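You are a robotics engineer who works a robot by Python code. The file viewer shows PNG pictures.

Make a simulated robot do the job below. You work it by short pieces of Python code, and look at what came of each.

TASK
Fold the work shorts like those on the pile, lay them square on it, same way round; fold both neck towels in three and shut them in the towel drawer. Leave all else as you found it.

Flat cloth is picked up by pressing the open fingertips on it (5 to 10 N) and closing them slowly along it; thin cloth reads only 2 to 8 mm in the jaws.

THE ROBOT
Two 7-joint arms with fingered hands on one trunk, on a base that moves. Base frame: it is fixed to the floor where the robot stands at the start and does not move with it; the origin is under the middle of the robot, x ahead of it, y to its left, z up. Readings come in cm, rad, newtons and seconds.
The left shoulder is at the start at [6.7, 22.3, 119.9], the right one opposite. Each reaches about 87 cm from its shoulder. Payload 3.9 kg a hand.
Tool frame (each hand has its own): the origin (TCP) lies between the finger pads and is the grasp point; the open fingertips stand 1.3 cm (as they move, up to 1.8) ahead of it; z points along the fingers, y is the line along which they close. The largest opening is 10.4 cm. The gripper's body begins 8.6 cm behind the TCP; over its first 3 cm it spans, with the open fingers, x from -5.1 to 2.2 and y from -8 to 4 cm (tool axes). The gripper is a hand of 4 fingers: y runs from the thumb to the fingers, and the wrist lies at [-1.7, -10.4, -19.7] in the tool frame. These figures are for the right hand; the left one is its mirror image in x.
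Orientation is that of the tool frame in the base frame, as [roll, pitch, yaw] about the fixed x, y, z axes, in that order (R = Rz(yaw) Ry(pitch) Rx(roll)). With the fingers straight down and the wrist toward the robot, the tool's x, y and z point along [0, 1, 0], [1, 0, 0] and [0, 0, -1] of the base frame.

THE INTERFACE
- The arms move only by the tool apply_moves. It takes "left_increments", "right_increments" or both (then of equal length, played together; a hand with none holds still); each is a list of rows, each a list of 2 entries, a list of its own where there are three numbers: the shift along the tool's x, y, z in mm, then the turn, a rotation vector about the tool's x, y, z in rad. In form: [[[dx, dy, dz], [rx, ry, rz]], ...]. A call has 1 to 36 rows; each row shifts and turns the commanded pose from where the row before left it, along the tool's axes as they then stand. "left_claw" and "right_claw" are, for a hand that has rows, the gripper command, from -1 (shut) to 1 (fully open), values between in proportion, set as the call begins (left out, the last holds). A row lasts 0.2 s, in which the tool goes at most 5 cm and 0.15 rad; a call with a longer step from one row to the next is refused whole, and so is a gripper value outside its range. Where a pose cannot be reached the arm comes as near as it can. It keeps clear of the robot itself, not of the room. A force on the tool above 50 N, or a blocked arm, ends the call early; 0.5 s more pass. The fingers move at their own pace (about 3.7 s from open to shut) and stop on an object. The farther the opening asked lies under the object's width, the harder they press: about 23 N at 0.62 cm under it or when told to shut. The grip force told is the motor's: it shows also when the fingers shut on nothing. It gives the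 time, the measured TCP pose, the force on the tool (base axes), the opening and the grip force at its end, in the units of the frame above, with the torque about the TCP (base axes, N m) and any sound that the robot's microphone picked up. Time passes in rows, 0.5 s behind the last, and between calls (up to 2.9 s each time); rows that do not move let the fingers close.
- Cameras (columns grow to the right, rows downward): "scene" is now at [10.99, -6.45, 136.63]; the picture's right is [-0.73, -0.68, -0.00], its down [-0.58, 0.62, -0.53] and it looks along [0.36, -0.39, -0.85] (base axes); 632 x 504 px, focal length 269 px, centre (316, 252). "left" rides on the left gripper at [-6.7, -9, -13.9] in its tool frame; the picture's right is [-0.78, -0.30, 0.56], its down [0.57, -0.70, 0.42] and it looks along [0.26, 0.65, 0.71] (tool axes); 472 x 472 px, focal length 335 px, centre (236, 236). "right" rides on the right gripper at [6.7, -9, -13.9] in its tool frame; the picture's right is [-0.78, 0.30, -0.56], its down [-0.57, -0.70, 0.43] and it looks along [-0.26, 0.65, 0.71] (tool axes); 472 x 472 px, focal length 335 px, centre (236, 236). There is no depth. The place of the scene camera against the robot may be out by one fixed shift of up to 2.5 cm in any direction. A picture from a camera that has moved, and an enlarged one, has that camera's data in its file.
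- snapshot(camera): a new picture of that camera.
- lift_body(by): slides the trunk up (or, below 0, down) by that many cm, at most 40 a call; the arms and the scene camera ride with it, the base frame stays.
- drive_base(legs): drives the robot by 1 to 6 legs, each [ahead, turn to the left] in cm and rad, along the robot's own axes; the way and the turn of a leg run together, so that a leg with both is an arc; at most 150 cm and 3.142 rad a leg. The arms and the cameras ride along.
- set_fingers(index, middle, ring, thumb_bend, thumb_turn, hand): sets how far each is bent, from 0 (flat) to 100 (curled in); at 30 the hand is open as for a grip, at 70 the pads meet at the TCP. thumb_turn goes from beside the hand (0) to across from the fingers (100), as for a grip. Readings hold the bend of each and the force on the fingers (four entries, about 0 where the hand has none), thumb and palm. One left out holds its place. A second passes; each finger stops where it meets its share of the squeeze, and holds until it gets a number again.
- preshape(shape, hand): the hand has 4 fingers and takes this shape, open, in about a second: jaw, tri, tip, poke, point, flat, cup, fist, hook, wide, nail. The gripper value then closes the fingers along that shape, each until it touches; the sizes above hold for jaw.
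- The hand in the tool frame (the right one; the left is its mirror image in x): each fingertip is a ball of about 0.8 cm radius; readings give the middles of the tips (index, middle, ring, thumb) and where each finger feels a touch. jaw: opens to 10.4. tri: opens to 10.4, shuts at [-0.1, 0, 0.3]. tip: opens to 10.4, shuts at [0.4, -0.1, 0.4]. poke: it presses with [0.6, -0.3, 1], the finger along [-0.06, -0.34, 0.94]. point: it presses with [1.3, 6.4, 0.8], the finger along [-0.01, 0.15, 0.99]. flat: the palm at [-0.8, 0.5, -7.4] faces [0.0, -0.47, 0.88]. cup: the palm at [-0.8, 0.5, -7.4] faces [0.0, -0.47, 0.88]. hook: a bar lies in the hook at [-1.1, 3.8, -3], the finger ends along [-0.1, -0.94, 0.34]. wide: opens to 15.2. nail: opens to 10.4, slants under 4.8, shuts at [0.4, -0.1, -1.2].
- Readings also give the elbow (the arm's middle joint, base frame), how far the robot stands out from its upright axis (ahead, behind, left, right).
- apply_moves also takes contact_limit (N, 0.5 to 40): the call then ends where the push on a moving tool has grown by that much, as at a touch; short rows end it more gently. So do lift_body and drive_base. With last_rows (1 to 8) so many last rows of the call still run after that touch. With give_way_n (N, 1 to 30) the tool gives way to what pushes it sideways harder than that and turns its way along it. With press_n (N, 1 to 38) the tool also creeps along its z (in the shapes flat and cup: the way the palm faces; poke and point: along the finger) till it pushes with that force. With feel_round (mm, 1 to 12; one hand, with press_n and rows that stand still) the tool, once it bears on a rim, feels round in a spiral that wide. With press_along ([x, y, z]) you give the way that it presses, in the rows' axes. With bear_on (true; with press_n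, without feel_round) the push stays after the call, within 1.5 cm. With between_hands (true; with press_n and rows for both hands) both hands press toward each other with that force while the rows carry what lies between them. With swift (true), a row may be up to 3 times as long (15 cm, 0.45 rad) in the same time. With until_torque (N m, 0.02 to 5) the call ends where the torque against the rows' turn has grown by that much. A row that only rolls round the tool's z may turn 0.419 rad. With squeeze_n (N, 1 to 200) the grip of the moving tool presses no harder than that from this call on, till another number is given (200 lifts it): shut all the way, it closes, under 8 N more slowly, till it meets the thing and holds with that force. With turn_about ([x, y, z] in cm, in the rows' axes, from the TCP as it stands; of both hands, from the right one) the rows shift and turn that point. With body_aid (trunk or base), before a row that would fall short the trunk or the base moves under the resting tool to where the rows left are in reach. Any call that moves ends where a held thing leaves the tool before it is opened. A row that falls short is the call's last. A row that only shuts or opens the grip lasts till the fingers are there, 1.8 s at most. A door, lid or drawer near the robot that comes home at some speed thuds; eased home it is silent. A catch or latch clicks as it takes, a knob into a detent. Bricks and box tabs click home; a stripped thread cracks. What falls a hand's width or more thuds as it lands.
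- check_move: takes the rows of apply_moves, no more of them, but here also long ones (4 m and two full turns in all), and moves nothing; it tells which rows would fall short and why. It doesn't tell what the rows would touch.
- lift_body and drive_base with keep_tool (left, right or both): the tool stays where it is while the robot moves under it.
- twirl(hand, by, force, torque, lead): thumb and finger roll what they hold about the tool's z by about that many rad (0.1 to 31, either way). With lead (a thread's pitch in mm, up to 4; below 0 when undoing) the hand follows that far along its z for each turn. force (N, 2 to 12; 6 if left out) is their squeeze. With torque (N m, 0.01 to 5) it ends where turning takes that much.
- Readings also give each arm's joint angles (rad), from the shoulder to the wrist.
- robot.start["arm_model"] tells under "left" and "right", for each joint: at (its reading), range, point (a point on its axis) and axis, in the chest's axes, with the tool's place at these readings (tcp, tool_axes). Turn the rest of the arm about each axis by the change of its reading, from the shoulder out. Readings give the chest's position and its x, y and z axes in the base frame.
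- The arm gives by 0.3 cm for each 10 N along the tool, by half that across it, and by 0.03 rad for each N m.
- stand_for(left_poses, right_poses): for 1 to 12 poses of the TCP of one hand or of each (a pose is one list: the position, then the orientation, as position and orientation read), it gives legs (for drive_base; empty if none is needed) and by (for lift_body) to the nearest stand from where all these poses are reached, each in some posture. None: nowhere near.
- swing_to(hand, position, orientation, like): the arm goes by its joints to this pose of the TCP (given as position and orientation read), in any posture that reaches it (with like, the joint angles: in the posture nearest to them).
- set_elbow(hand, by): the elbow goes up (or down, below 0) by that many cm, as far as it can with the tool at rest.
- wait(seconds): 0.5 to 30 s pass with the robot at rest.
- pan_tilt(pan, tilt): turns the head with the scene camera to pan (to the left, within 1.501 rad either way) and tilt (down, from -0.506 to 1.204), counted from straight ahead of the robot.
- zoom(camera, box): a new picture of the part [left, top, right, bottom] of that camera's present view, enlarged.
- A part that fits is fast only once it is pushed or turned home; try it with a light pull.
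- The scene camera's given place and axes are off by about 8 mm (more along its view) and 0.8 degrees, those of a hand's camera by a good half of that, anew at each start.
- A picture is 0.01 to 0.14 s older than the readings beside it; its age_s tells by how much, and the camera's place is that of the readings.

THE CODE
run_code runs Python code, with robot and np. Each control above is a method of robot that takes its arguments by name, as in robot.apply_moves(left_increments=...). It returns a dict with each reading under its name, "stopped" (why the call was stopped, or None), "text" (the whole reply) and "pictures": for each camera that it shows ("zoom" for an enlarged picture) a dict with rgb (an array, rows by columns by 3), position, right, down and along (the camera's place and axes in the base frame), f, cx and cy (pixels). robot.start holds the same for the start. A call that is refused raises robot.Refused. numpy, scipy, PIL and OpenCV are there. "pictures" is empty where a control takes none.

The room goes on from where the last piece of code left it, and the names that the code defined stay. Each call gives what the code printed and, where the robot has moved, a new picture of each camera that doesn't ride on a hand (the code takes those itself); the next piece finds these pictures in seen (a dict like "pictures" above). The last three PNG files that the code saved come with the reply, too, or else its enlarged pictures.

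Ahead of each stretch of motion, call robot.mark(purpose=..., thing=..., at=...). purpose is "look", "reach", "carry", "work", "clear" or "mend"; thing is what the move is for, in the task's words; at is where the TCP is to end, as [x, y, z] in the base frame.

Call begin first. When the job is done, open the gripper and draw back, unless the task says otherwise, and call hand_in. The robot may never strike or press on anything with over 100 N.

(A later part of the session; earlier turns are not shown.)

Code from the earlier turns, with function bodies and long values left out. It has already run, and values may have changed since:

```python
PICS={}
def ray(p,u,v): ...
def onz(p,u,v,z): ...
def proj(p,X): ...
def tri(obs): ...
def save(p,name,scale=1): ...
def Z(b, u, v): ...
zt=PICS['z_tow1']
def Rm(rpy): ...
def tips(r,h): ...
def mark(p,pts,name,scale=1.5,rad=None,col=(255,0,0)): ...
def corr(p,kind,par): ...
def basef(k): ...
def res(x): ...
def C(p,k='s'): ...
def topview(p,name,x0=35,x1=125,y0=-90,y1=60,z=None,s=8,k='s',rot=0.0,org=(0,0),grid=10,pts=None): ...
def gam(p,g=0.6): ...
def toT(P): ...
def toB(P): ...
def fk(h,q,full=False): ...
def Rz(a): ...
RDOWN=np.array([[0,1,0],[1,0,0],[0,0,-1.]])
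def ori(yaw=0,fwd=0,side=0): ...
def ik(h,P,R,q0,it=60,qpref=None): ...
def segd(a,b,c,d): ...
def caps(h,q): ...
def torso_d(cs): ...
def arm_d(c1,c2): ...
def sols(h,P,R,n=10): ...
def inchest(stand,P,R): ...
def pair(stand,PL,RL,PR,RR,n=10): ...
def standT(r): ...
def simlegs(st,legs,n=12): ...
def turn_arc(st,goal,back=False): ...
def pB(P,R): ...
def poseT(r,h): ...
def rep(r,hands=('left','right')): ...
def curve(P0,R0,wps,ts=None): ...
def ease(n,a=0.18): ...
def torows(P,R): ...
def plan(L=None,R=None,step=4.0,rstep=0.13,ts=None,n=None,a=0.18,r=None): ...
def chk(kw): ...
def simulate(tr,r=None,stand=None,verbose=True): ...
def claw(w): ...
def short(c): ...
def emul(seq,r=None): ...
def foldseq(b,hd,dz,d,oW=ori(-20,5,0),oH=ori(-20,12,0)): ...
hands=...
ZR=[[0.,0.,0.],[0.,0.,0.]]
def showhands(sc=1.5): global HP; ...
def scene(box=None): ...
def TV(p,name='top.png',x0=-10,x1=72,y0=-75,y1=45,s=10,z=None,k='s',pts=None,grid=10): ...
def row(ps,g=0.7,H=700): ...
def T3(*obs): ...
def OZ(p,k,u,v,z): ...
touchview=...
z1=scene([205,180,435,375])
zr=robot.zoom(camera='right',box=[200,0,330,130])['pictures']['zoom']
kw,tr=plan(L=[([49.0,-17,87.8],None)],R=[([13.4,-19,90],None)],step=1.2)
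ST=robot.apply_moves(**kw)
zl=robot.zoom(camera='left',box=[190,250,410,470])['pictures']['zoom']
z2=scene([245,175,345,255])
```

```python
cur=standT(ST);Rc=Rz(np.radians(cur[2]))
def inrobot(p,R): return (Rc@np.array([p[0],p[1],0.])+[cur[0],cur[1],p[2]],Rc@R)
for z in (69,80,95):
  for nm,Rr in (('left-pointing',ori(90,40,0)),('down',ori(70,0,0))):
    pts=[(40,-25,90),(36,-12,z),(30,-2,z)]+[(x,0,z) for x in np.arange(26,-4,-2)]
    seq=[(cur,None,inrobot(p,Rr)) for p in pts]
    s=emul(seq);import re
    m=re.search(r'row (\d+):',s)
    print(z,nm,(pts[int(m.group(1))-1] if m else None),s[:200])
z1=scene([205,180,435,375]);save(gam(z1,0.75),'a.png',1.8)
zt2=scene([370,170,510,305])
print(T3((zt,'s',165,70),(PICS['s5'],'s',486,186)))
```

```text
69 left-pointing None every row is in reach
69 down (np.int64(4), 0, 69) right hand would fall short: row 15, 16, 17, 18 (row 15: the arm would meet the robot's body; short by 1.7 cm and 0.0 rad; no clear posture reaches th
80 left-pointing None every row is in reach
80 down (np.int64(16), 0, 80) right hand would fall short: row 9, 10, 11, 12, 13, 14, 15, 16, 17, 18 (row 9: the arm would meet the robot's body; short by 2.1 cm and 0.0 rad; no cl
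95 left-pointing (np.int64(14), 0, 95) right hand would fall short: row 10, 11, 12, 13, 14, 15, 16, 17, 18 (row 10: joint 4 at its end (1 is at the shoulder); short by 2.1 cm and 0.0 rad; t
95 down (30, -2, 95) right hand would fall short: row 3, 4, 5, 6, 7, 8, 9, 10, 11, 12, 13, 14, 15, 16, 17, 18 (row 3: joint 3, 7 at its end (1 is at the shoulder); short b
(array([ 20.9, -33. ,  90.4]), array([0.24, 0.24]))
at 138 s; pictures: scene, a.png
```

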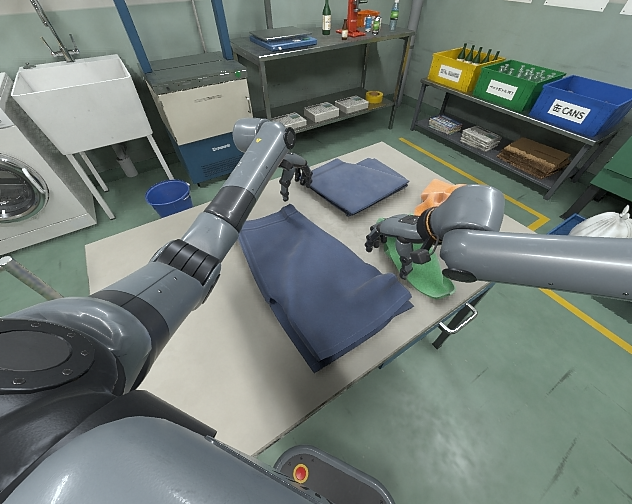

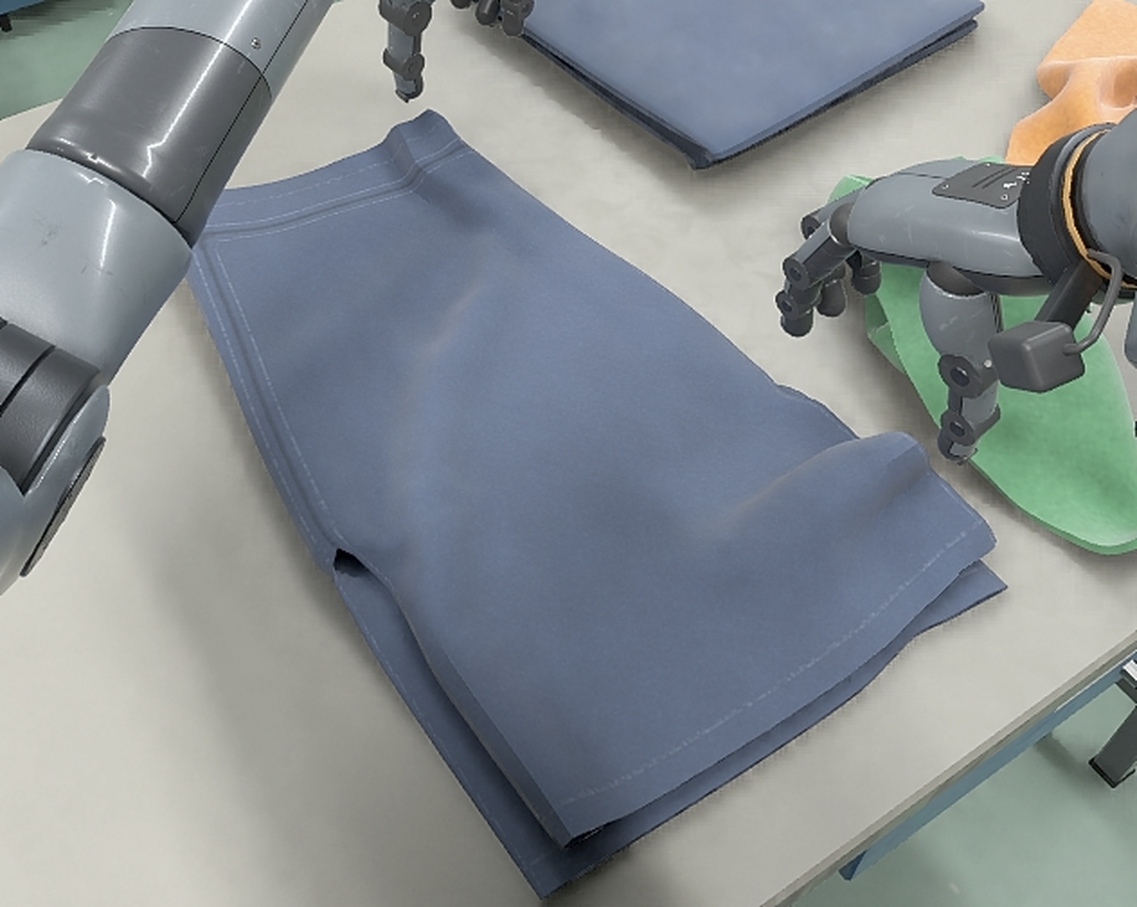

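```python
for u,v in ((272,465),(300,446),(350,467),(388,495)):
    P=OZ(seen['scene'],'s',u,v,25);print('base pt',(Rc.T@(P-[cur[0],cur[1],0])).round(1))
PA=np.radians(6.3);pu=np.array([np.cos(PA),np.sin(PA),0]);pv=np.array([-np.sin(PA),np.cos(PA),0]);PNL=np.array([36.8,-28.2,0])
def onpile(a,b,z): return PNL+pu*a-pv*b+[0,0,z]
def optC(B,yl=-12,yr=12,sl=-5,sr=5):
    return [(B,([27,1.5,98],ori(yl,0,sl)),([27,-16,98],ori(yr,0,sr))),(B,([27,1.5,81.3],ori(yl,0,sl)),([27,-16,81.3],ori(yr,0,sr))),
     (B,([36,0,104],ori(yl,10,sl)),([36,-17.5,104],ori(yr,10,sr))),(B,([52,-10,110],ori(yl,25,sl)),([53,-27.5,110],ori(yr,25,sr))),
     (B,(onpile(28,4.9,107),ori(yl+6,35,sl)),(onpile(28,22.4,107),ori(yr+6,35,sr))),
     (B,(onpile(3.3,4.9,85.5),ori(yl+6,28,sl)),(onpile(3.3,22.4,85.5),ori(yr+6,28,sr)))]
for B in ([-17,-30,0,118.7],[-15,-30,0,118.7],[-16,-34,4,118.7],[-16,-26,-4,118.7]):
    print(B,emul(optC(B)))
for s_ in optC([-16,-30,0,118.7]): print(pair(s_[0],*s_[1],*s_[2]))
```

```text
base pt [12.8 21.2 25. ]
base pt [20.9 15.  25. ]
base pt [22.5 -2.1 25. ]
base pt [ 20.7 -14.9  25. ]
[-17, -30, 0, 118.7] every row is in reach
[-15, -30, 0, 118.7] every row is in reach
[-16, -34, 4, 118.7] every row is in reach
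[-16, -26, -4, 118.7] left hand would fall short: row 5, 6 (row 5: joint 1, 2 at its end (1 is at the shoulder); short by 18.6 cm and 0.157 rad; another posture of the arm 
(10, 5, array([ 4.5,  4.5, 20.2,  7.5, 27.9, 10.1]))
(8, 9, array([ 4.5,  4.5, 20.2,  8.3, 11.2,  8.9]))
(6, 8, array([ 5.6,  5.6, 25.1, 16.8, 32.4, 19.5]))
(10, 7, array([ 7. ,  7. ,  9.8, 11.6, 12.7, 14.1]))
(8, 10, array([ 7.5,  7.5, 22.1, 15. , 27.7, 20.5]))
(9, 10, array([ 2. ,  7.1,  2. , 25.3,  3.7, 10.2]))
at 138 s; pictures: scene
```

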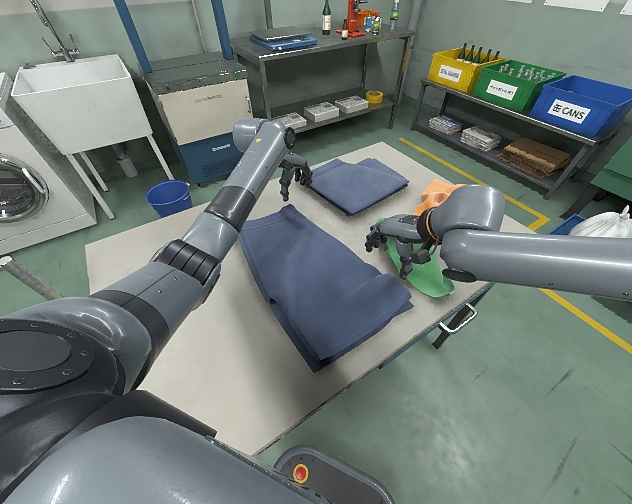

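```python
B=np.array([-17,-33,2,123.7]);print(emul(optC(B)))
def fromstand(B,P,R,dz=0,r=None):
    cur=standT(ST if r is None else r);Rc=Rz(np.radians(cur[2]));p,Rr=inchest(B,P,R);return Rc@p+[cur[0],cur[1],cur[3]+dz],Rc@Rr
robot.mark(purpose='reach',thing='work shorts',at=list(map(float,toB([27,1.5,98]))))
PL,RL=fromstand(B,[27,1.5,98],ori(-12,0,-5));PR,RR=fromstand(B,[27,-16,98],ori(12,0,5));print(PL,PR)
kw,tr=plan(L=[((poseT(ST,'left')[0]+PL)/2+[3,0,2],RL),(PL,RL)],R=[(PR,RR)],step=3.5) if 0 else plan(L=[(PL,RL)],R=[(PR,RR)],step=3.5)
c=chk(kw);simulate(tr)
a1=[8.0,-0.5];mid=simlegs(cur,[a1])[-1];d=B[:2]-mid[:2];hd=np.arctan2(d[1],d[0])
a1[1]+=hd-np.radians(mid[2]);mid=simlegs(cur,[a1])[-1];d=B[:2]-mid[:2]
legs=[[8.0,float(a1[1])],[float(np.hypot(*d)),0.0],[0.0,float(np.radians(B[2]-mid[2]))]];print(legs,simlegs(cur,legs)[[11,23,35]])
if 'every row is in reach' in c['text']:
    ST=robot.apply_moves(**kw,left_claw=claw(6.6),right_claw=claw(6.6));rep(ST)
    ST=robot.lift_body(by=5)
    ST=robot.drive_base(legs=legs);rep(ST)
    ST=robot.pan_tilt(pan=0.2,tilt=0.9)
    s=scene();_=TV(s,'top.png',z=80.3)
    HP=hands();touchview(80.9)
```

```text
every row is in reach
[30.747  2.567 93.02 ] [15.755 -6.461 93.02 ]
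check: every row is in reach
left fingertips at the last pose, as now bent (base frame): [[81.5, -6.3, 92.8], [83.7, -5.9, 92.6], [85.9, -5.5, 92.8], [81.0, 2.4, 92.8]]
right fingertips at the last pose, as now bent (base frame): [[69.4, -11.9, 92.7], [67.6, -13.2, 92.5], [65.6, -14.5, 92.6], [63.0, -4.6, 92.8]]
ik err 0.0 arm-arm 4.5 torso L,R 15.5 16.4 {'left': array([-0.097,  0.447,  0.255,  2.353,  0.735, -1.632, -0.007]), 'right': array([ 1.423,  0.452, -1.546,  2.03 ,  0.69 , -1.407,  1.864])}
[[8.0, -0.536034406501734], [47.976374676129815, 0.0], [0.0, 1.5647605498515689]] [[-19.104  14.93  -87.654]
 [-17.14  -33.006 -87.654]
 [-17.14  -33.006   2.   ]]
t 140.3 stopped: None stand [-21.485  22.444 -56.947 118.74 ]
  left P [30.65  2.51 93.05] z [-0.09 -0.03 -1.  ] y [ 0.33 -0.94 -0.  ] F [-0.1 -0.2  0. ] w 6.6 gf 0.2 ff [0.1, 0.0, 0.0, 0.0, 0.0, 0.1]
      q [-0.099, 0.454, 0.253, 2.354, 0.74, -1.628, 0.003] elbow [12.1 36.2 92.9]
  right P [15.78 -6.47 93.02] z [ 0.07  0.06 -1.  ] y [ 0.68 -0.73  0.01] F [-0.1 -0.   0. ] w 6.4 gf 0.1 ff [0.1, 0.1, 0.0, 0.0, 0.0, 0.1]
      q [1.424, 0.452, -1.55, 2.032, 0.684, -1.407, 1.868] elbow [-21.4 -22.5 116.9]
  > left joints allow a turn about the tool's z of: [3.665, -0.873]
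  > right joints allow a turn about the tool's z of: [1.396, -1.222]
t 149.8 stopped: None stand [-17.098 -33.812   1.616 123.64 ]
  left P [27.15  0.25 98.08] z [-0.02 -0.09 -1.  ] y [ 0.98 -0.21 -0.  ] F [-0.3 -0.2 -0.1] w 6.6 gf 0.1 ff [0.0, 0.0, 0.0, 0.0, 0.0, 0.1]
      q [-0.093, 0.443, 0.257, 2.354, 0.735, -1.637, -0.003] elbow [-11.1   1.8  97.7]
  right P [ 27.05 -17.17  98.04] z [-0.01  0.09 -1.  ] y [0.98 0.2  0.  ] F [-0.2 -0.1  0.4] w 6.4 gf 0.0 ff [0.1, 0.1, 0.0, 0.1, 0.1, 0.0]
      q [1.431, 0.457, -1.552, 2.035, 0.689, -1.403, 1.869] elbow [ 21.4 -57.2 122. ]
at 151 s; pictures: scene, top.png, hands.png
```

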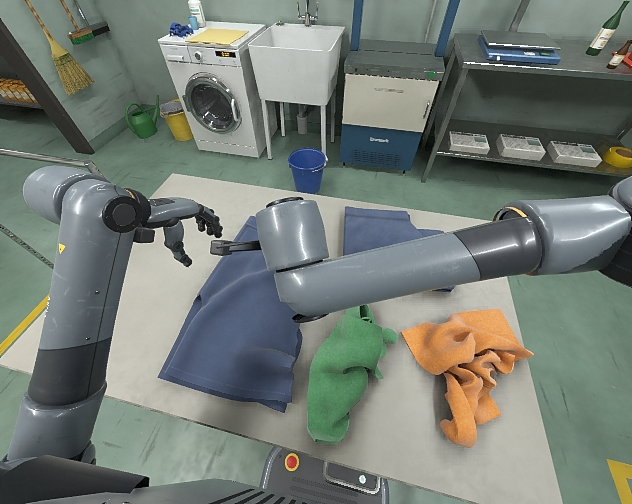

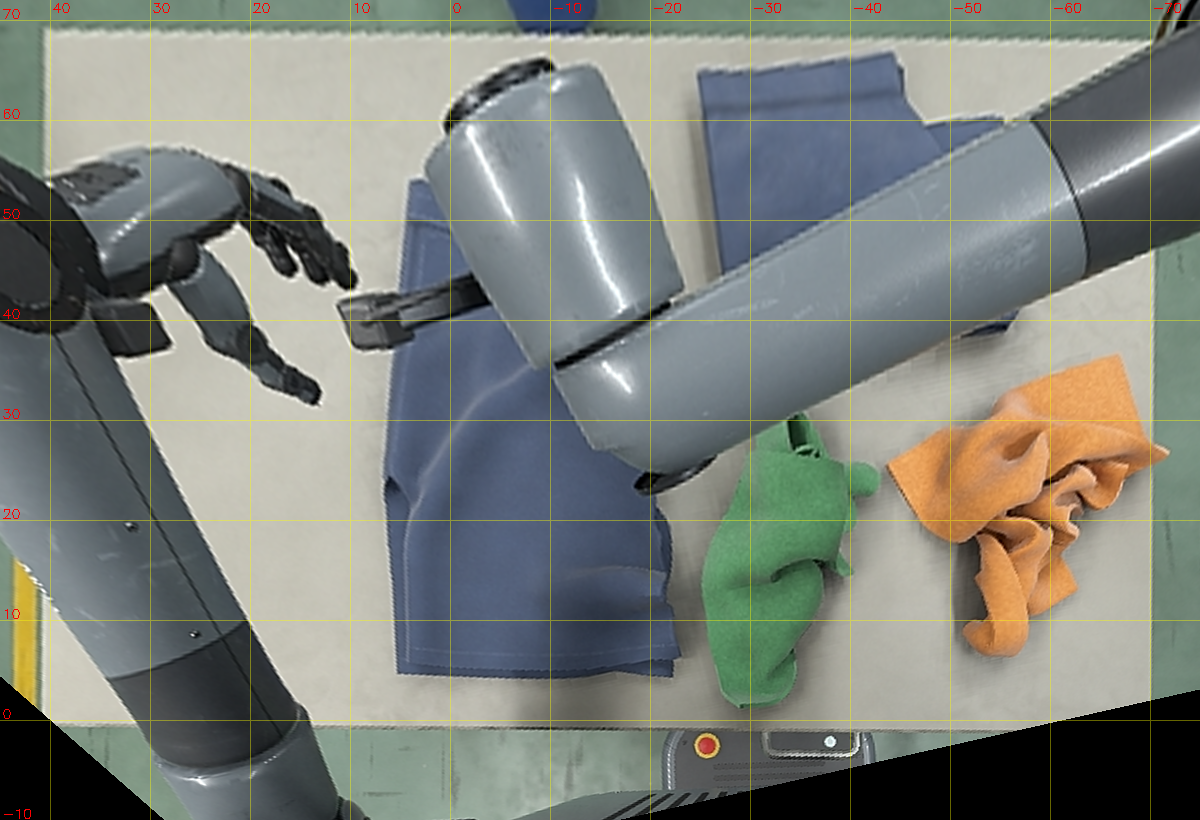

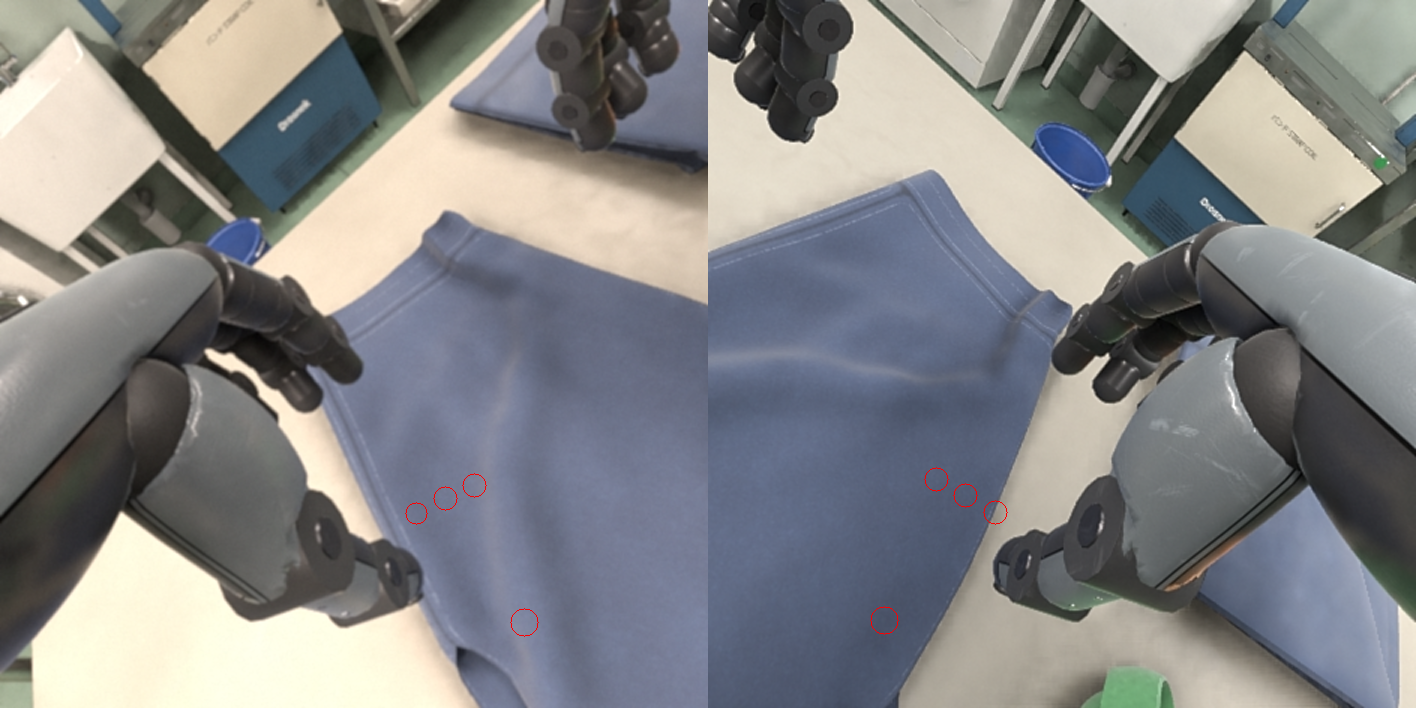

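```python
print('crotch',OZ(HP['l'],'l',460/1.5,650/1.5,80.8),'waistC',OZ(HP['r'],'r',224/1.5,172/1.5,81),'waistR',T3((HP['l'],'l',447/1.5,211/1.5),(HP['r'],'r',362/1.5,305/1.5)),'pileFL',OZ(HP['l'],'l',452/1.5,102/1.5,82.3))
robot.mark(purpose='reach',thing='work shorts',at=list(map(float,toB([26.7,1.6,81.3]))))
kw,tr=plan(L=[([26.7,1.6,82.3],ori(-10,0,-4))],R=[([26.6,-17.0,82.3],ori(10,0,4))],step=2.5)
c=chk(kw)
if 'every row is in reach' in c['text']:
    ST=robot.apply_moves(**kw)
    ST=robot.apply_moves(left_increments=[ZR]*7,right_increments=[ZR]*7,press_n=8);rep(ST)
    for h in ('left','right'): print(h,toT(tips(ST,h)).round(2))
    showhands()
```

```text
crotch [24.   5.  80.8] waistC [52.3  2.8 81. ] waistR (array([ 48.2, -14.4,  84.2]), array([0.17, 0.17])) pileFL [ 62.2 -24.9  82.3]
check: every row is in reach
left fingertips at the last pose, as now bent (base frame): [[81.2, -4.5, 82.0], [81.9, -2.5, 81.8], [82.6, -0.4, 82.1], [73.7, -0.9, 82.0]]
right fingertips at the last pose, as now bent (base frame): [[79.0, -19.4, 82.0], [79.1, -21.6, 81.9], [79.2, -23.8, 82.0], [70.9, -20.7, 82.2]]
t 154.7 stopped: None stand [-17.248 -33.895   1.564 123.69 ]
  left P [26.7   1.53 81.3 ] z [-0.   -0.07 -1.  ] y [ 0.98 -0.18  0.01] F [0.5 1.2 7.8] w 6.6 gf 0.0 ff [0.0, 0.0, 0.0, 0.1, 0.0, 0.0]
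      q [-0.286, 0.323, 0.105, 2.07, 0.557, -1.176, -0.213] elbow [-16.9  -2.2  96.8]
  right P [ 26.58 -16.94  81.59] z [-0.    0.07 -1.  ] y [0.98 0.18 0.01] F [ 0.2 -0.7  8.7] w 6.76 gf 0.1 ff [0.0, 0.0, 0.0, 0.0, 0.1, 0.0]
      q [1.211, 0.269, -1.812, 1.707, 0.398, -1.234, 1.991] elbow [ 19.1 -54.3 113.6]
  > left joints allow a turn about the tool's z of: [3.491, -0.698]
  > right joints allow a turn about the tool's z of: [1.396, -2.793]
left [[30.43 -0.25 80.96]
 [30.93  1.87 80.8 ]
 [31.38  4.04 81.13]
 [22.57  2.19 80.98]]
right [[ 30.34 -15.24  81.27]
 [ 30.78 -17.23  81.12]
 [ 31.2  -19.49  81.3 ]
 [ 22.53 -17.68  81.25]]
at 155 s; pictures: scene, hands.png
```

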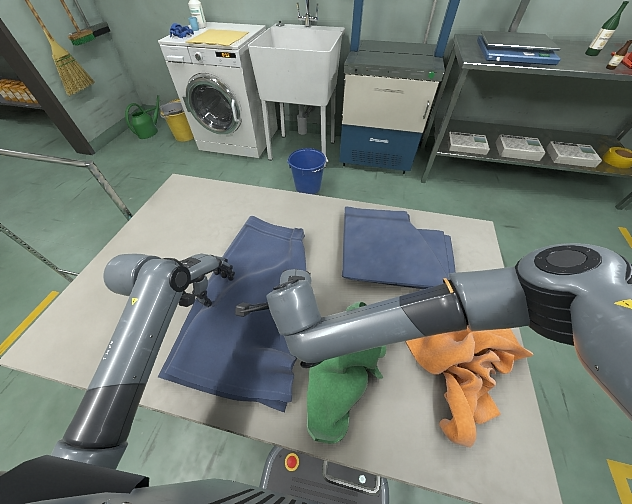

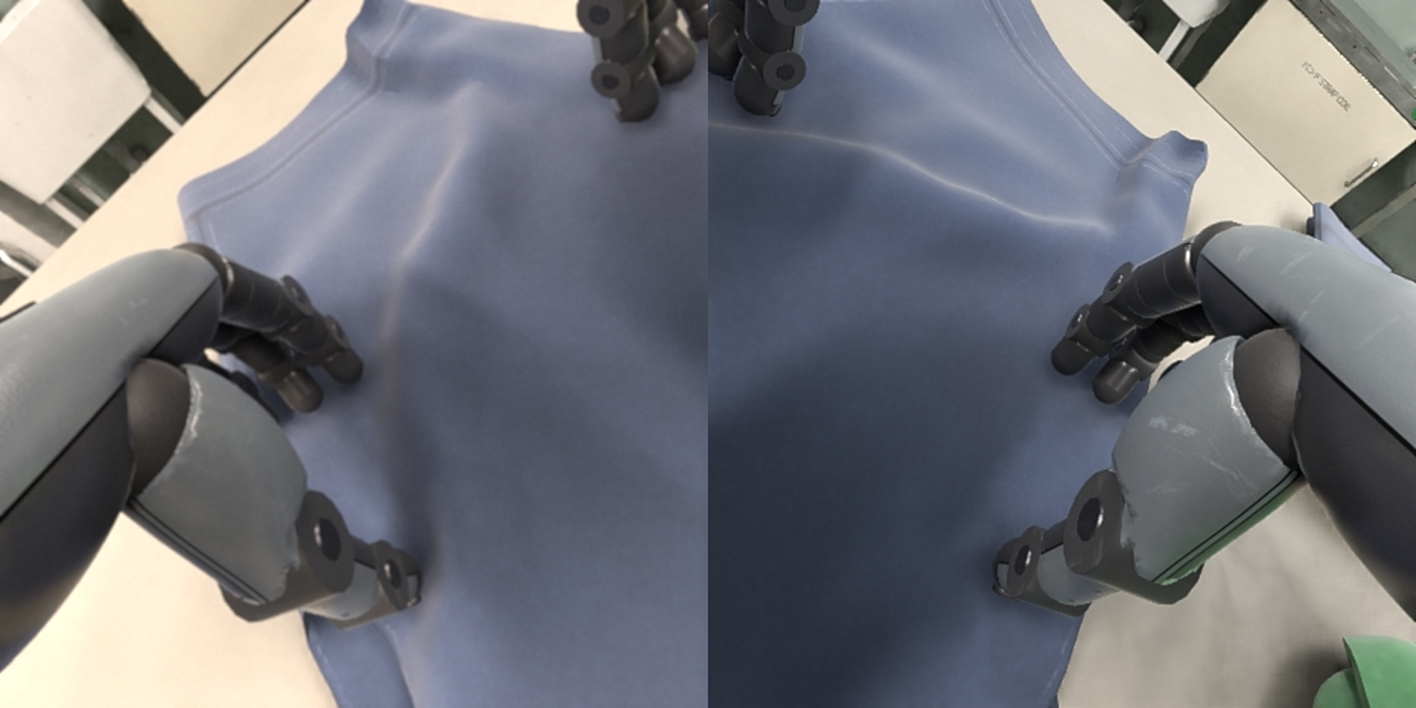

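```python
robot.mark(purpose='work',thing='work shorts',at=list(map(float,toB([26.7,1.6,81.3]))))
ST=robot.apply_moves(left_increments=[ZR]*14,right_increments=[ZR]*14,press_n=8,left_claw=-1,right_claw=-1);rep(ST)
for h in ('left','right'): print(h,toT(tips(ST,h)).round(2))
showhands()
z1=scene([150,200,340,420]);save(gam(z1,0.75),'a.png',1.6)
```

```text
t 160.9 stopped: None stand [-17.296 -33.912   1.564 123.69 ]
  left P [26.63  1.45 81.35] z [-0.01 -0.07 -1.  ] y [ 0.98 -0.18  0.01] F [-0.8 -1.1  8.6] w 0.0 gf 23.3 ff [0.0, 0.0, 0.0, 0.0, 0.0, 0.1]
      q [-0.286, 0.325, 0.103, 2.07, 0.56, -1.178, -0.211] elbow [-16.9  -2.1  96.8]
  right P [ 26.54 -16.78  81.69] z [-0.01  0.07 -1.  ] y [0.99 0.17 0.  ] F [0.4 1.6 8.4] w 0.02 gf 22.8 ff [0.0, 0.0, 0.1, 0.0, 0.0, 0.1]
      q [1.208, 0.265, -1.805, 1.705, 0.403, -1.237, 1.991] elbow [ 19.  -54.2 113.4]
  > left joints allow a turn about the tool's z of: [3.491, -0.698]
  > right joints allow a turn about the tool's z of: [1.396, -2.793]
left [[26.8   0.72 81.02]
 [27.29  2.47 80.99]
 [27.2   4.33 81.03]
 [25.01  1.83 81.02]]
right [[ 26.63 -16.02  81.27]
 [ 27.4  -17.71  81.18]
 [ 27.24 -19.77  81.32]
 [ 24.82 -17.06  81.38]]
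at 161 s; pictures: scene, hands.png, a.png
```

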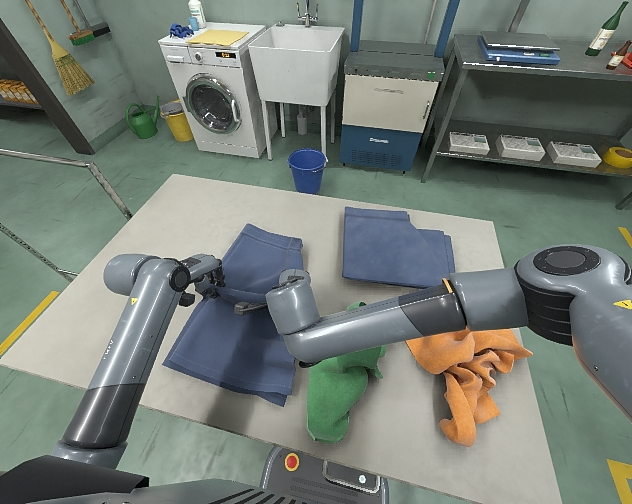

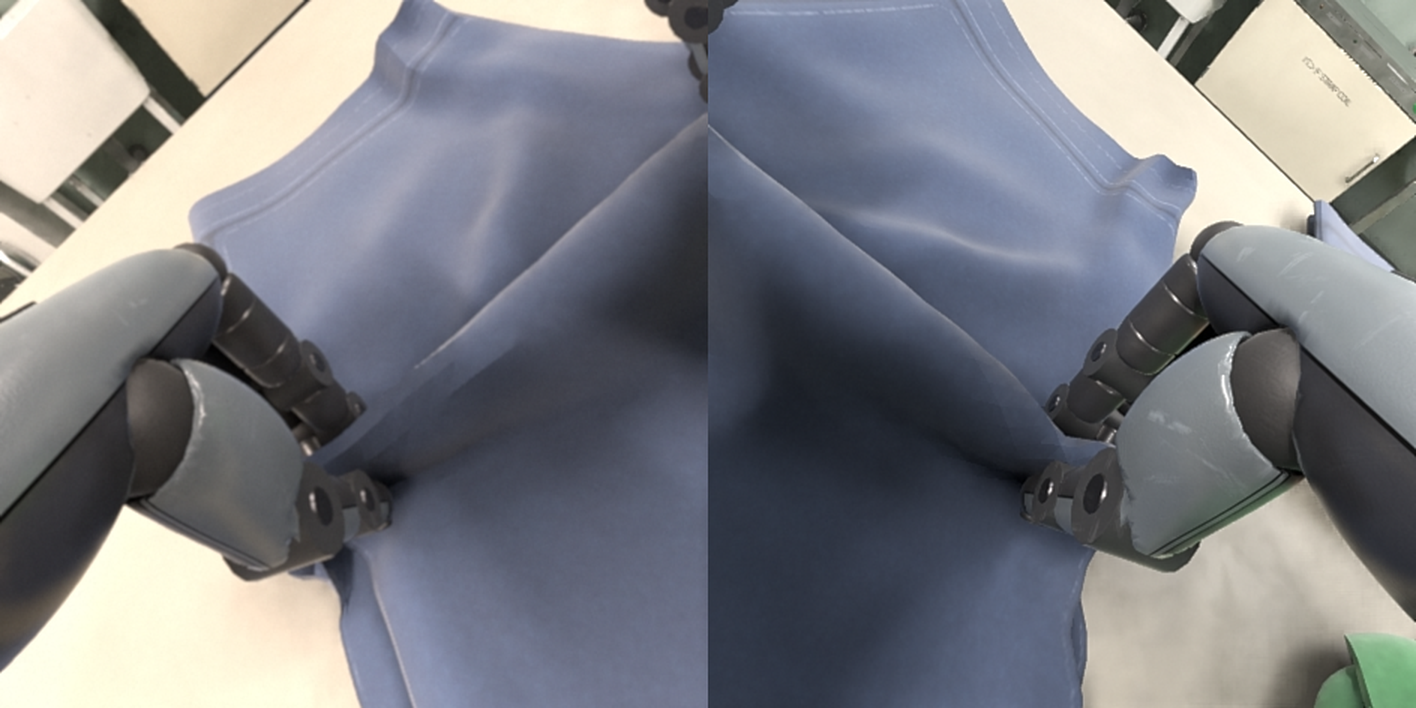

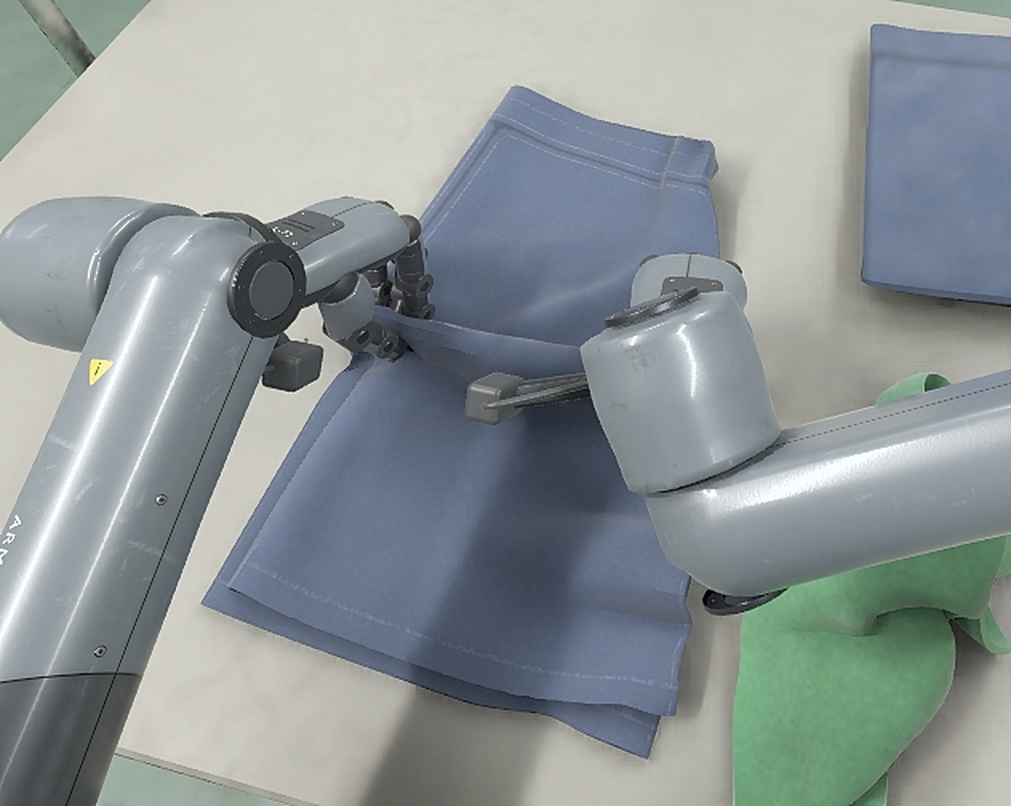

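```python
robot.mark(purpose='work',thing='work shorts',at=list(map(float,toB([28,1.6,93]))))
kw,tr=plan(L=[([27.5,1.6,92],None)],R=[([27.5,-16.9,92],None)],step=1.6)
ST=robot.apply_moves(**kw);rep(ST)
showhands()
z1=scene([150,200,340,420]);save(gam(z1,0.75),'a.png',1.6)
```

```text
t 162.9 stopped: None stand [-17.102 -33.783   1.564 123.66 ]
  left P [27.54  1.63 91.57] z [-0.01 -0.07 -1.  ] y [ 0.98 -0.18 -0.  ] F [ 0.1 -3.2 -1.3] w 0.0 gf 22.9 ff [0.0, 0.1, 0.0, 0.0, 0.0, 0.0]
      q [-0.19, 0.414, 0.188, 2.255, 0.639, -1.442, -0.068] elbow [-14.    0.7  97.4]
  right P [ 27.57 -16.9   91.57] z [-0.01  0.07 -1.  ] y [ 0.99  0.17 -0.  ] F [-0.1  2.9 -0.8] w 0.0 gf 23.2 ff [0.0, 0.0, 0.0, 0.0, 0.0, 0.0]
      q [1.328, 0.374, -1.635, 1.906, 0.572, -1.37, 1.897] elbow [ 20.7 -55.9 118.1]
  > left joints allow a turn about the tool's z of: [3.491, -0.873]
  > right joints allow a turn about the tool's z of: [1.571, -2.618]
at 163 s; pictures: scene, hands.png, a.png
```

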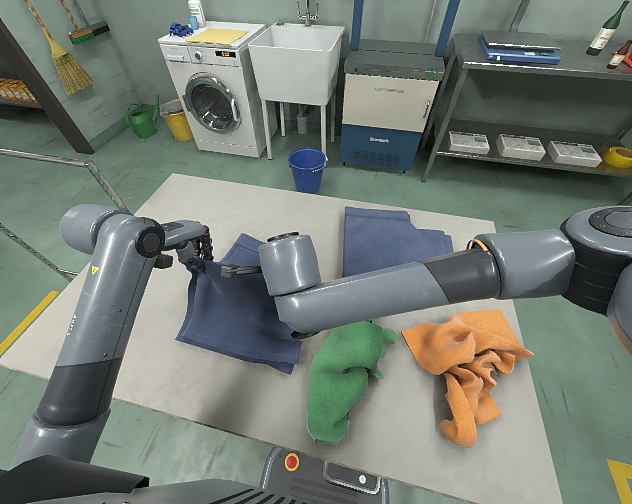

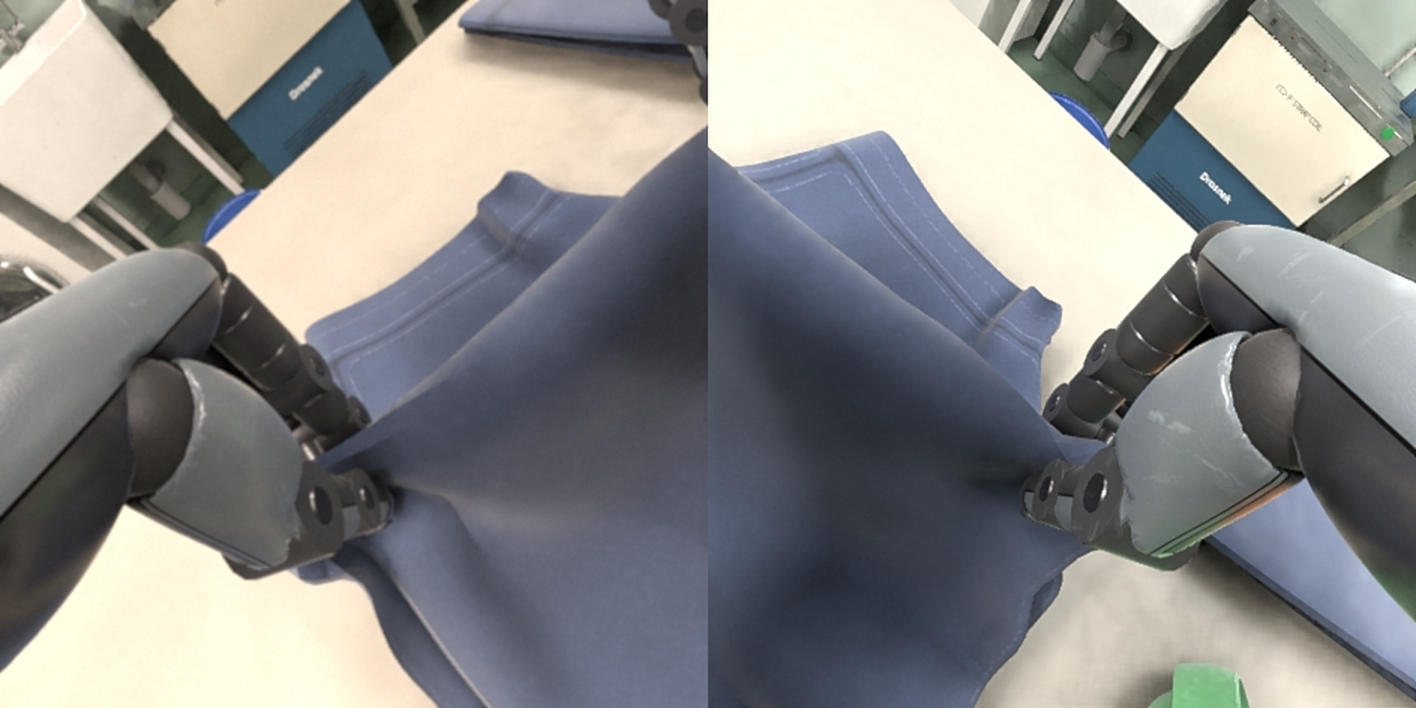

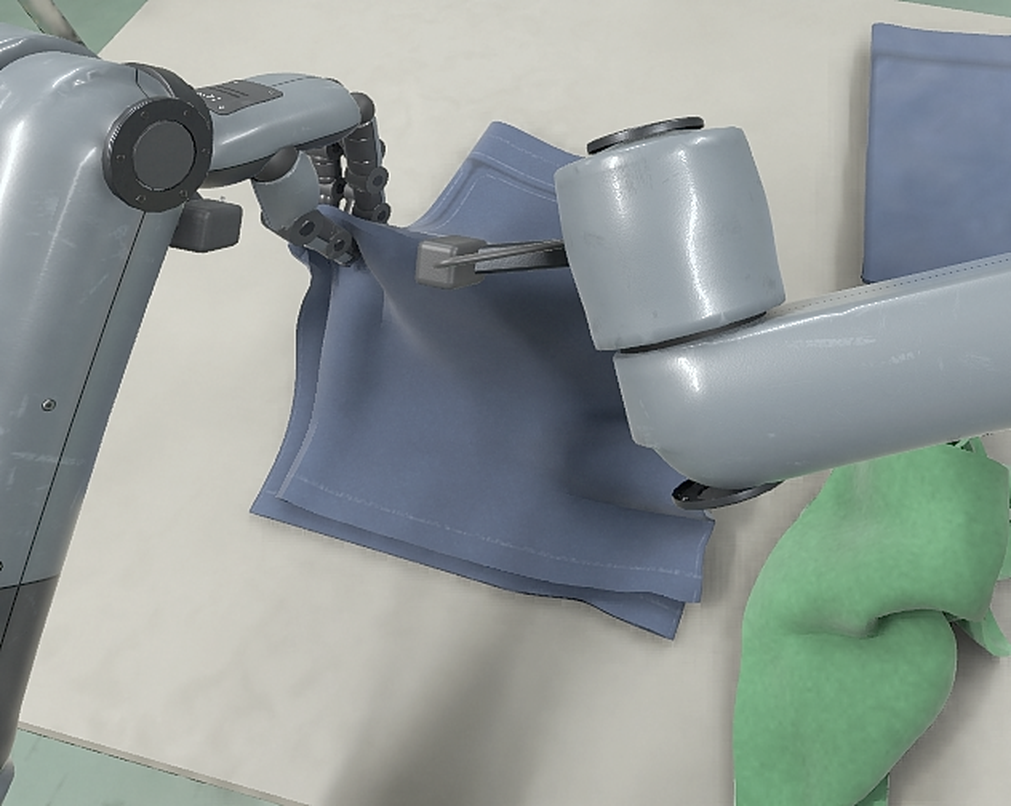

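```python
GAP=18.3
def two(Pm,yaw,fwd,dy=10,ds=4):
    v=np.array([-np.sin(np.radians(yaw)),np.cos(np.radians(yaw)),0]);Pm=np.array(Pm,float)
    base=ori(yaw,fwd,0);E=lambda y,s:base@RDOWN.T@ori(y,0,s)
    return (Pm+v*GAP/2,E(-dy,-ds)),(Pm-v*GAP/2,E(dy,ds))
def plan2(ws,**k): return plan(L=[w[0] for w in ws],R=[w[1] for w in ws],**k)
mid=lambda a,z: onpile(a,13.9,z)
robot.mark(purpose='carry',thing='work shorts',at=list(map(float,toB(mid(27.5,108.5)))))
ws=[two([32,-7.8,103],0,5),two([44,-13,109.5],1,15),two([57,-27,109.5],4,25),two(mid(27.5,108.5),6.3,30)]
kw,tr=plan2(ws,step=2.4,a=0.25)
print(len(kw['left_increments']));c=chk(kw);simulate(tr)
print(np.linalg.norm(tr['left'][0]-tr['right'][0],axis=1).round(1))
if 'every row is in reach' in c['text']:
    ST=robot.apply_moves(**kw);rep(ST)
    ST=robot.pan_tilt(pan=-0.05,tilt=0.75)
    showhands()
    z1=scene([220,110,440,330]);save(gam(z1,0.75),'a.png',1.7)
```

```text
34
check: every row is in reach
left fingertips at the last pose, as now bent (base frame): [[110.9, -39.6, 108.2], [111.5, -37.9, 108.5], [111.6, -35.9, 108.5], [109.5, -38.4, 107.4]]
right fingertips at the last pose, as now bent (base frame): [[110.5, -56.4, 108.2], [111.1, -58.1, 108.5], [110.9, -60.0, 108.6], [108.9, -57.3, 107.4]]
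ik err 0.03 arm-arm 3.9 torso L,R 14.6 16.8 {'left': array([ 0.982,  0.09 , -0.436,  1.064, -0.123, -0.876,  0.675]), 'right': array([ 1.347,  0.914, -1.491,  1.243,  0.554, -0.333,  1.192])}
[18.5 18.5 18.5 18.5 18.5 18.5 18.4 18.4 18.3 18.3 18.3 18.3 18.4 18.4 18.4 18.4 18.5 18.5 18.5 18.5 18.5 18.4 18.4 18.4 18.4 18.4 18.3 18.3 18.3 18.3 18.3
 18.3 18.3 18.3 18.3]
t 170.2 stopped: None stand [-17.005 -33.829   1.564 123.65 ]
  left P [ 64.68 -29.93 108.44] z [ 0.49 -0.01 -0.87] y [ 0.87 -0.08  0.49] F [ 0.1 -2.7 -1.2] w 0.0 gf 23.6 ff [0.0, 0.0, 0.0, 0.0, 0.0, 0.1]
      q [1.018, 0.206, -0.609, 1.091, -0.024, -0.885, 0.806] elbow [ 16.7 -11.2 110.9]
  right P [ 66.81 -48.1  108.39] z [ 0.48  0.13 -0.87] y [0.83 0.27 0.49] F [-0.4  2.9 -1. ] w 0.0 gf 23.2 ff [0.0, 0.1, 0.1, 0.1, 0.0, 0.0]
      q [1.354, 0.913, -1.506, 1.237, 0.548, -0.321, 1.21] elbow [ 17.6 -69.8 124.4]
  > left joints allow a turn about the tool's z of: [1.222, -1.047]
  > right joints allow a turn about the tool's z of: [1.222, -0.873]
at 172 s; pictures: scene, hands.png, a.png
```

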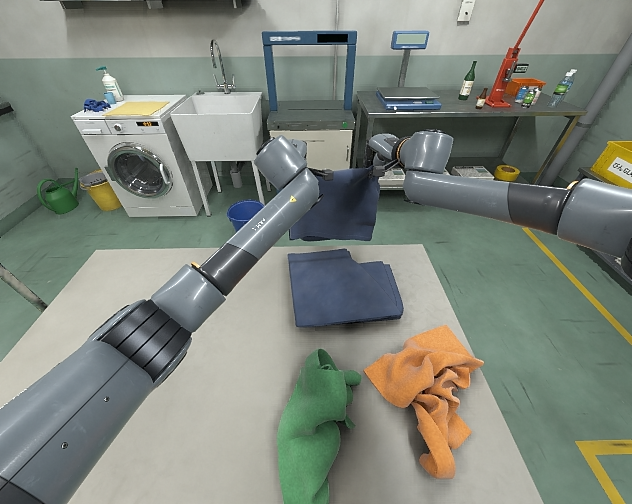

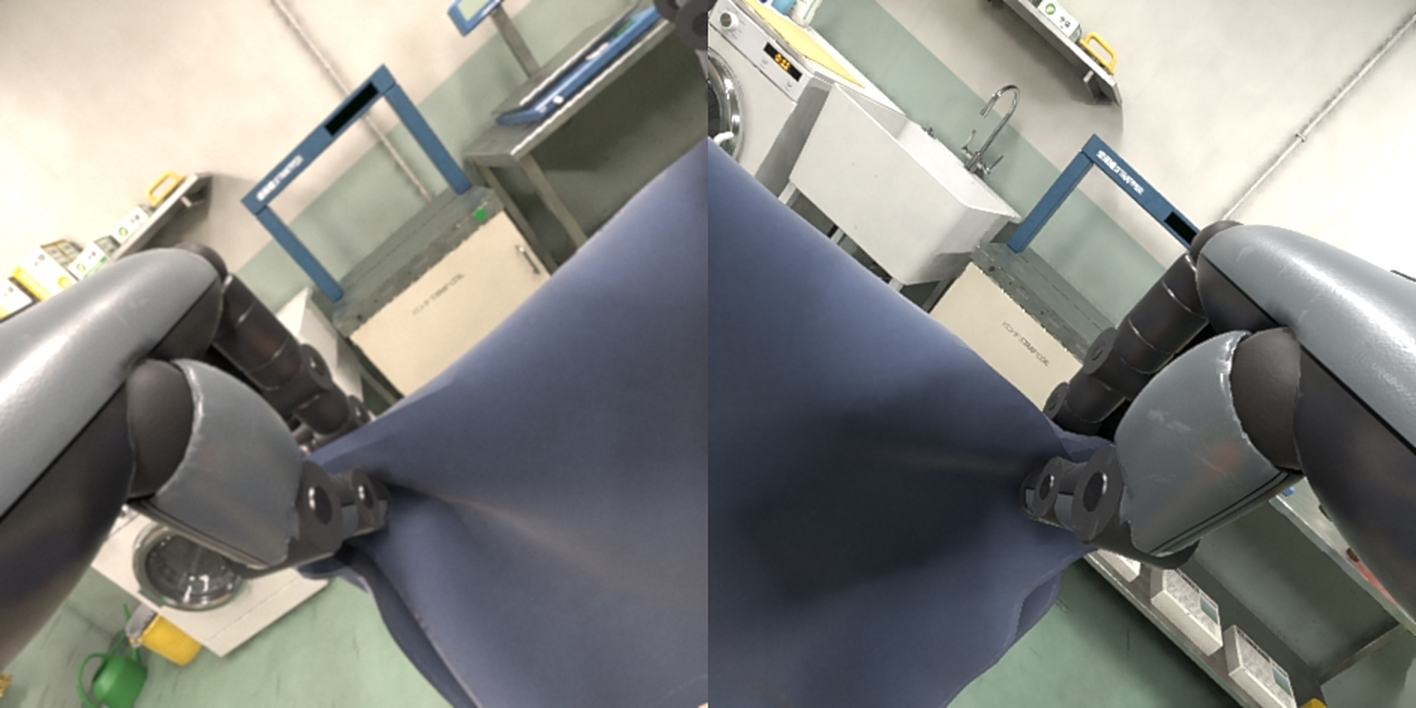

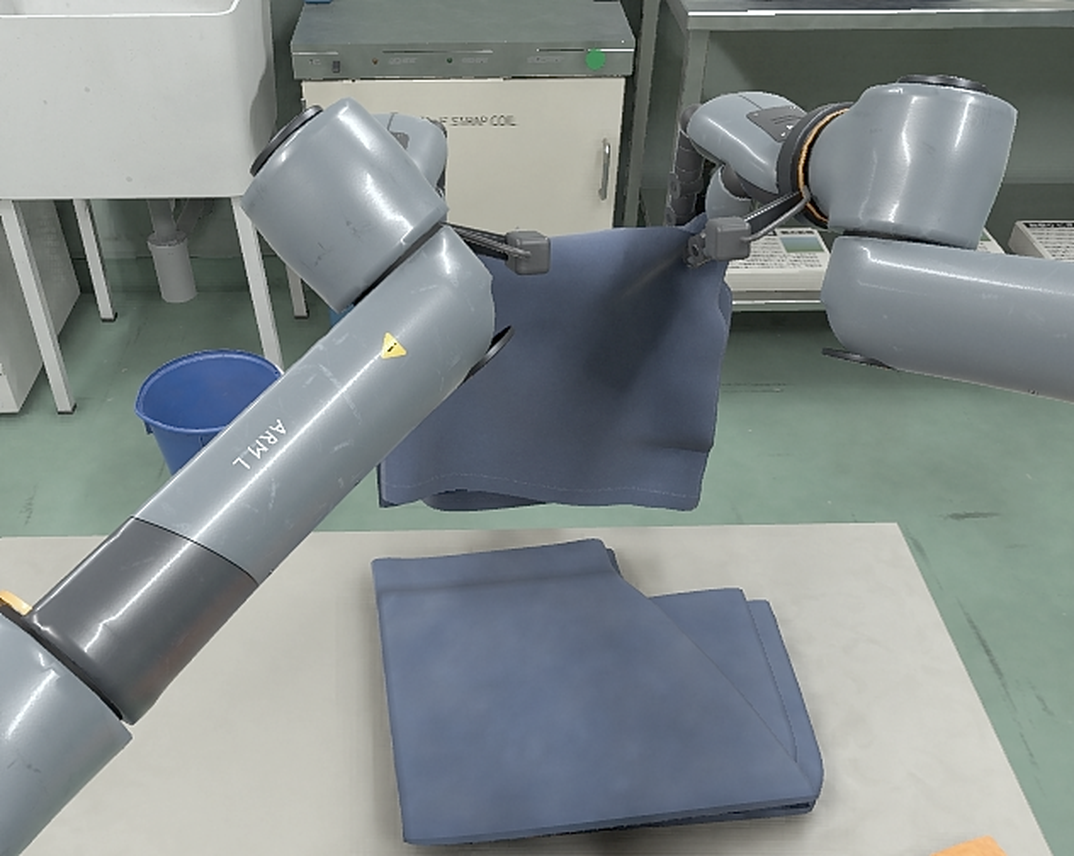

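```python
def pilec(P): d=np.array(P)-PNL;return np.array([d@pu,-d@pv,P[2]]).round(1)
k=z1['rgb'].shape;print(k)
for nm,(u,v) in dict(hemL=(380,505),hemR=(697,508),waist=(445,510),ridgeR=(728,262),edgeR=(731,305)).items():
    print(nm,[pilec(OZ(z1,'s',u/1.7,v/1.7,z)) for z in ((91,89,87,85) if nm[0] in 'hw' else (109,107,105))])
for nm,(u,v) in dict(FL=(373,562),FR=(602,541),h1=(742,589),h2=(768,601),NR=(822,780),NL=(404,835)).items(): print(nm,pilec(OZ(z1,'s',u/1.7,v/1.7,82.3 if nm[0]!='h' else 81.5)))
print('hemR from r cam',[pilec(OZ(HP['r'],'r',(945-708)/1.5,705/1.5,z)) for z in (100,96,92)])
```

```text
(504, 632, 3)
hemL [array([22.5,  0.6, 91. ]), array([24.8,  0.6, 89. ]), array([27.2,  0.7, 87. ]), array([29.6,  0.7, 85. ])]
hemR [array([18.7, 23.9, 91. ]), array([20.9, 24.7, 89. ]), array([23.2, 25.7, 87. ]), array([25.4, 26.7, 85. ])]
waist [array([21.1,  5.4, 91. ]), array([23.5,  5.5, 89. ]), array([25.8,  5.8, 87. ]), array([28.1,  5.9, 85. ])]
ridgeR [array([ 22.1,  24.5, 109. ]), array([ 25.8,  25.9, 107. ]), array([ 29.5,  27.4, 105. ])]
edgeR [array([ 16.8,  22.9, 109. ]), array([ 20.1,  24.4, 107. ]), array([ 23.5,  25.7, 105. ])]
FL [25.6 -0.4 82.3]
FR [25.5 18.8 82.3]
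h1 [19.  29.  81.5]
h2 [17.4 30.6 81.5]
NR [ 0.  28.2 82.3]
NL [-0.3  0.1 82.3]
hemR from r cam [array([ 24.2,  25.5, 100. ]), array([27.4, 27.2, 96. ]), array([30.5, 28.8, 92. ])]
at 172 s; pictures: none, as the robot has not moved
```

```python
GAP=18.2
robot.mark(purpose='carry',thing='work shorts',at=list(map(float,toB(mid(3.5,85.5)))))
ws=[two(mid(28.5,103.5),6.3,32),two(mid(26,100.3),6.3,32),two(mid(18,99),6.3,30),two(mid(13,94.6),6.3,30)]
kw,tr=plan2(ws,step=1.4)
print(len(kw['left_increments']));c=chk(kw);simulate(tr)
if 'every row is in reach' in c['text']:
    ST=robot.apply_moves(**kw);rep(ST)
    showhands()
    z1=scene([220,150,440,350]);save(gam(z1,0.75),'a.png',1.7)
```

```text
22
check: every row is in reach
left fingertips at the last pose, as now bent (base frame): [[96.6, -39.2, 94.4], [97.1, -37.4, 94.5], [97.2, -35.5, 94.6], [95.1, -38.0, 93.5]]
right fingertips at the last pose, as now bent (base frame): [[95.9, -55.9, 94.4], [96.5, -57.6, 94.6], [96.3, -59.6, 94.8], [94.3, -56.9, 93.6]]
ik err 0.03 arm-arm 3.8 torso L,R 9.7 23.9 {'left': array([ 0.483,  0.238, -0.746,  1.551, -0.414, -0.939,  1.004]), 'right': array([ 0.691,  1.063, -1.109,  1.684, -0.168, -0.475,  1.498])}
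t 176.7 stopped: None stand [-17.017 -33.811   1.564 123.67 ]
  left P [ 50.26 -31.57  94.58] z [ 0.5  -0.02 -0.87] y [ 0.86 -0.08  0.5 ] F [ 0.7 -2.9 -0.9] w 0.0 gf 22.8 ff [0.0, 0.0, 0.0, 0.0, 0.1, 0.1]
      q [0.497, 0.267, -0.77, 1.555, -0.401, -0.934, 1.033] elbow [ 5.7 -6.6 99.8]
  right P [ 52.26 -49.72  94.68] z [ 0.48  0.12 -0.87] y [0.83 0.26 0.5 ] F [-0.   3.6 -0.2] w 0.0 gf 22.7 ff [0.0, 0.0, 0.0, 0.0, 0.0, 0.0]
      q [0.688, 1.061, -1.107, 1.682, -0.185, -0.475, 1.511] elbow [  7.9 -77.5 113.5]
  > left joints allow a turn about the tool's z of: [4.189, -1.047]
  > right joints allow a turn about the tool's z of: [1.222, -5.76]
at 177 s; pictures: scene, hands.png, a.png
```

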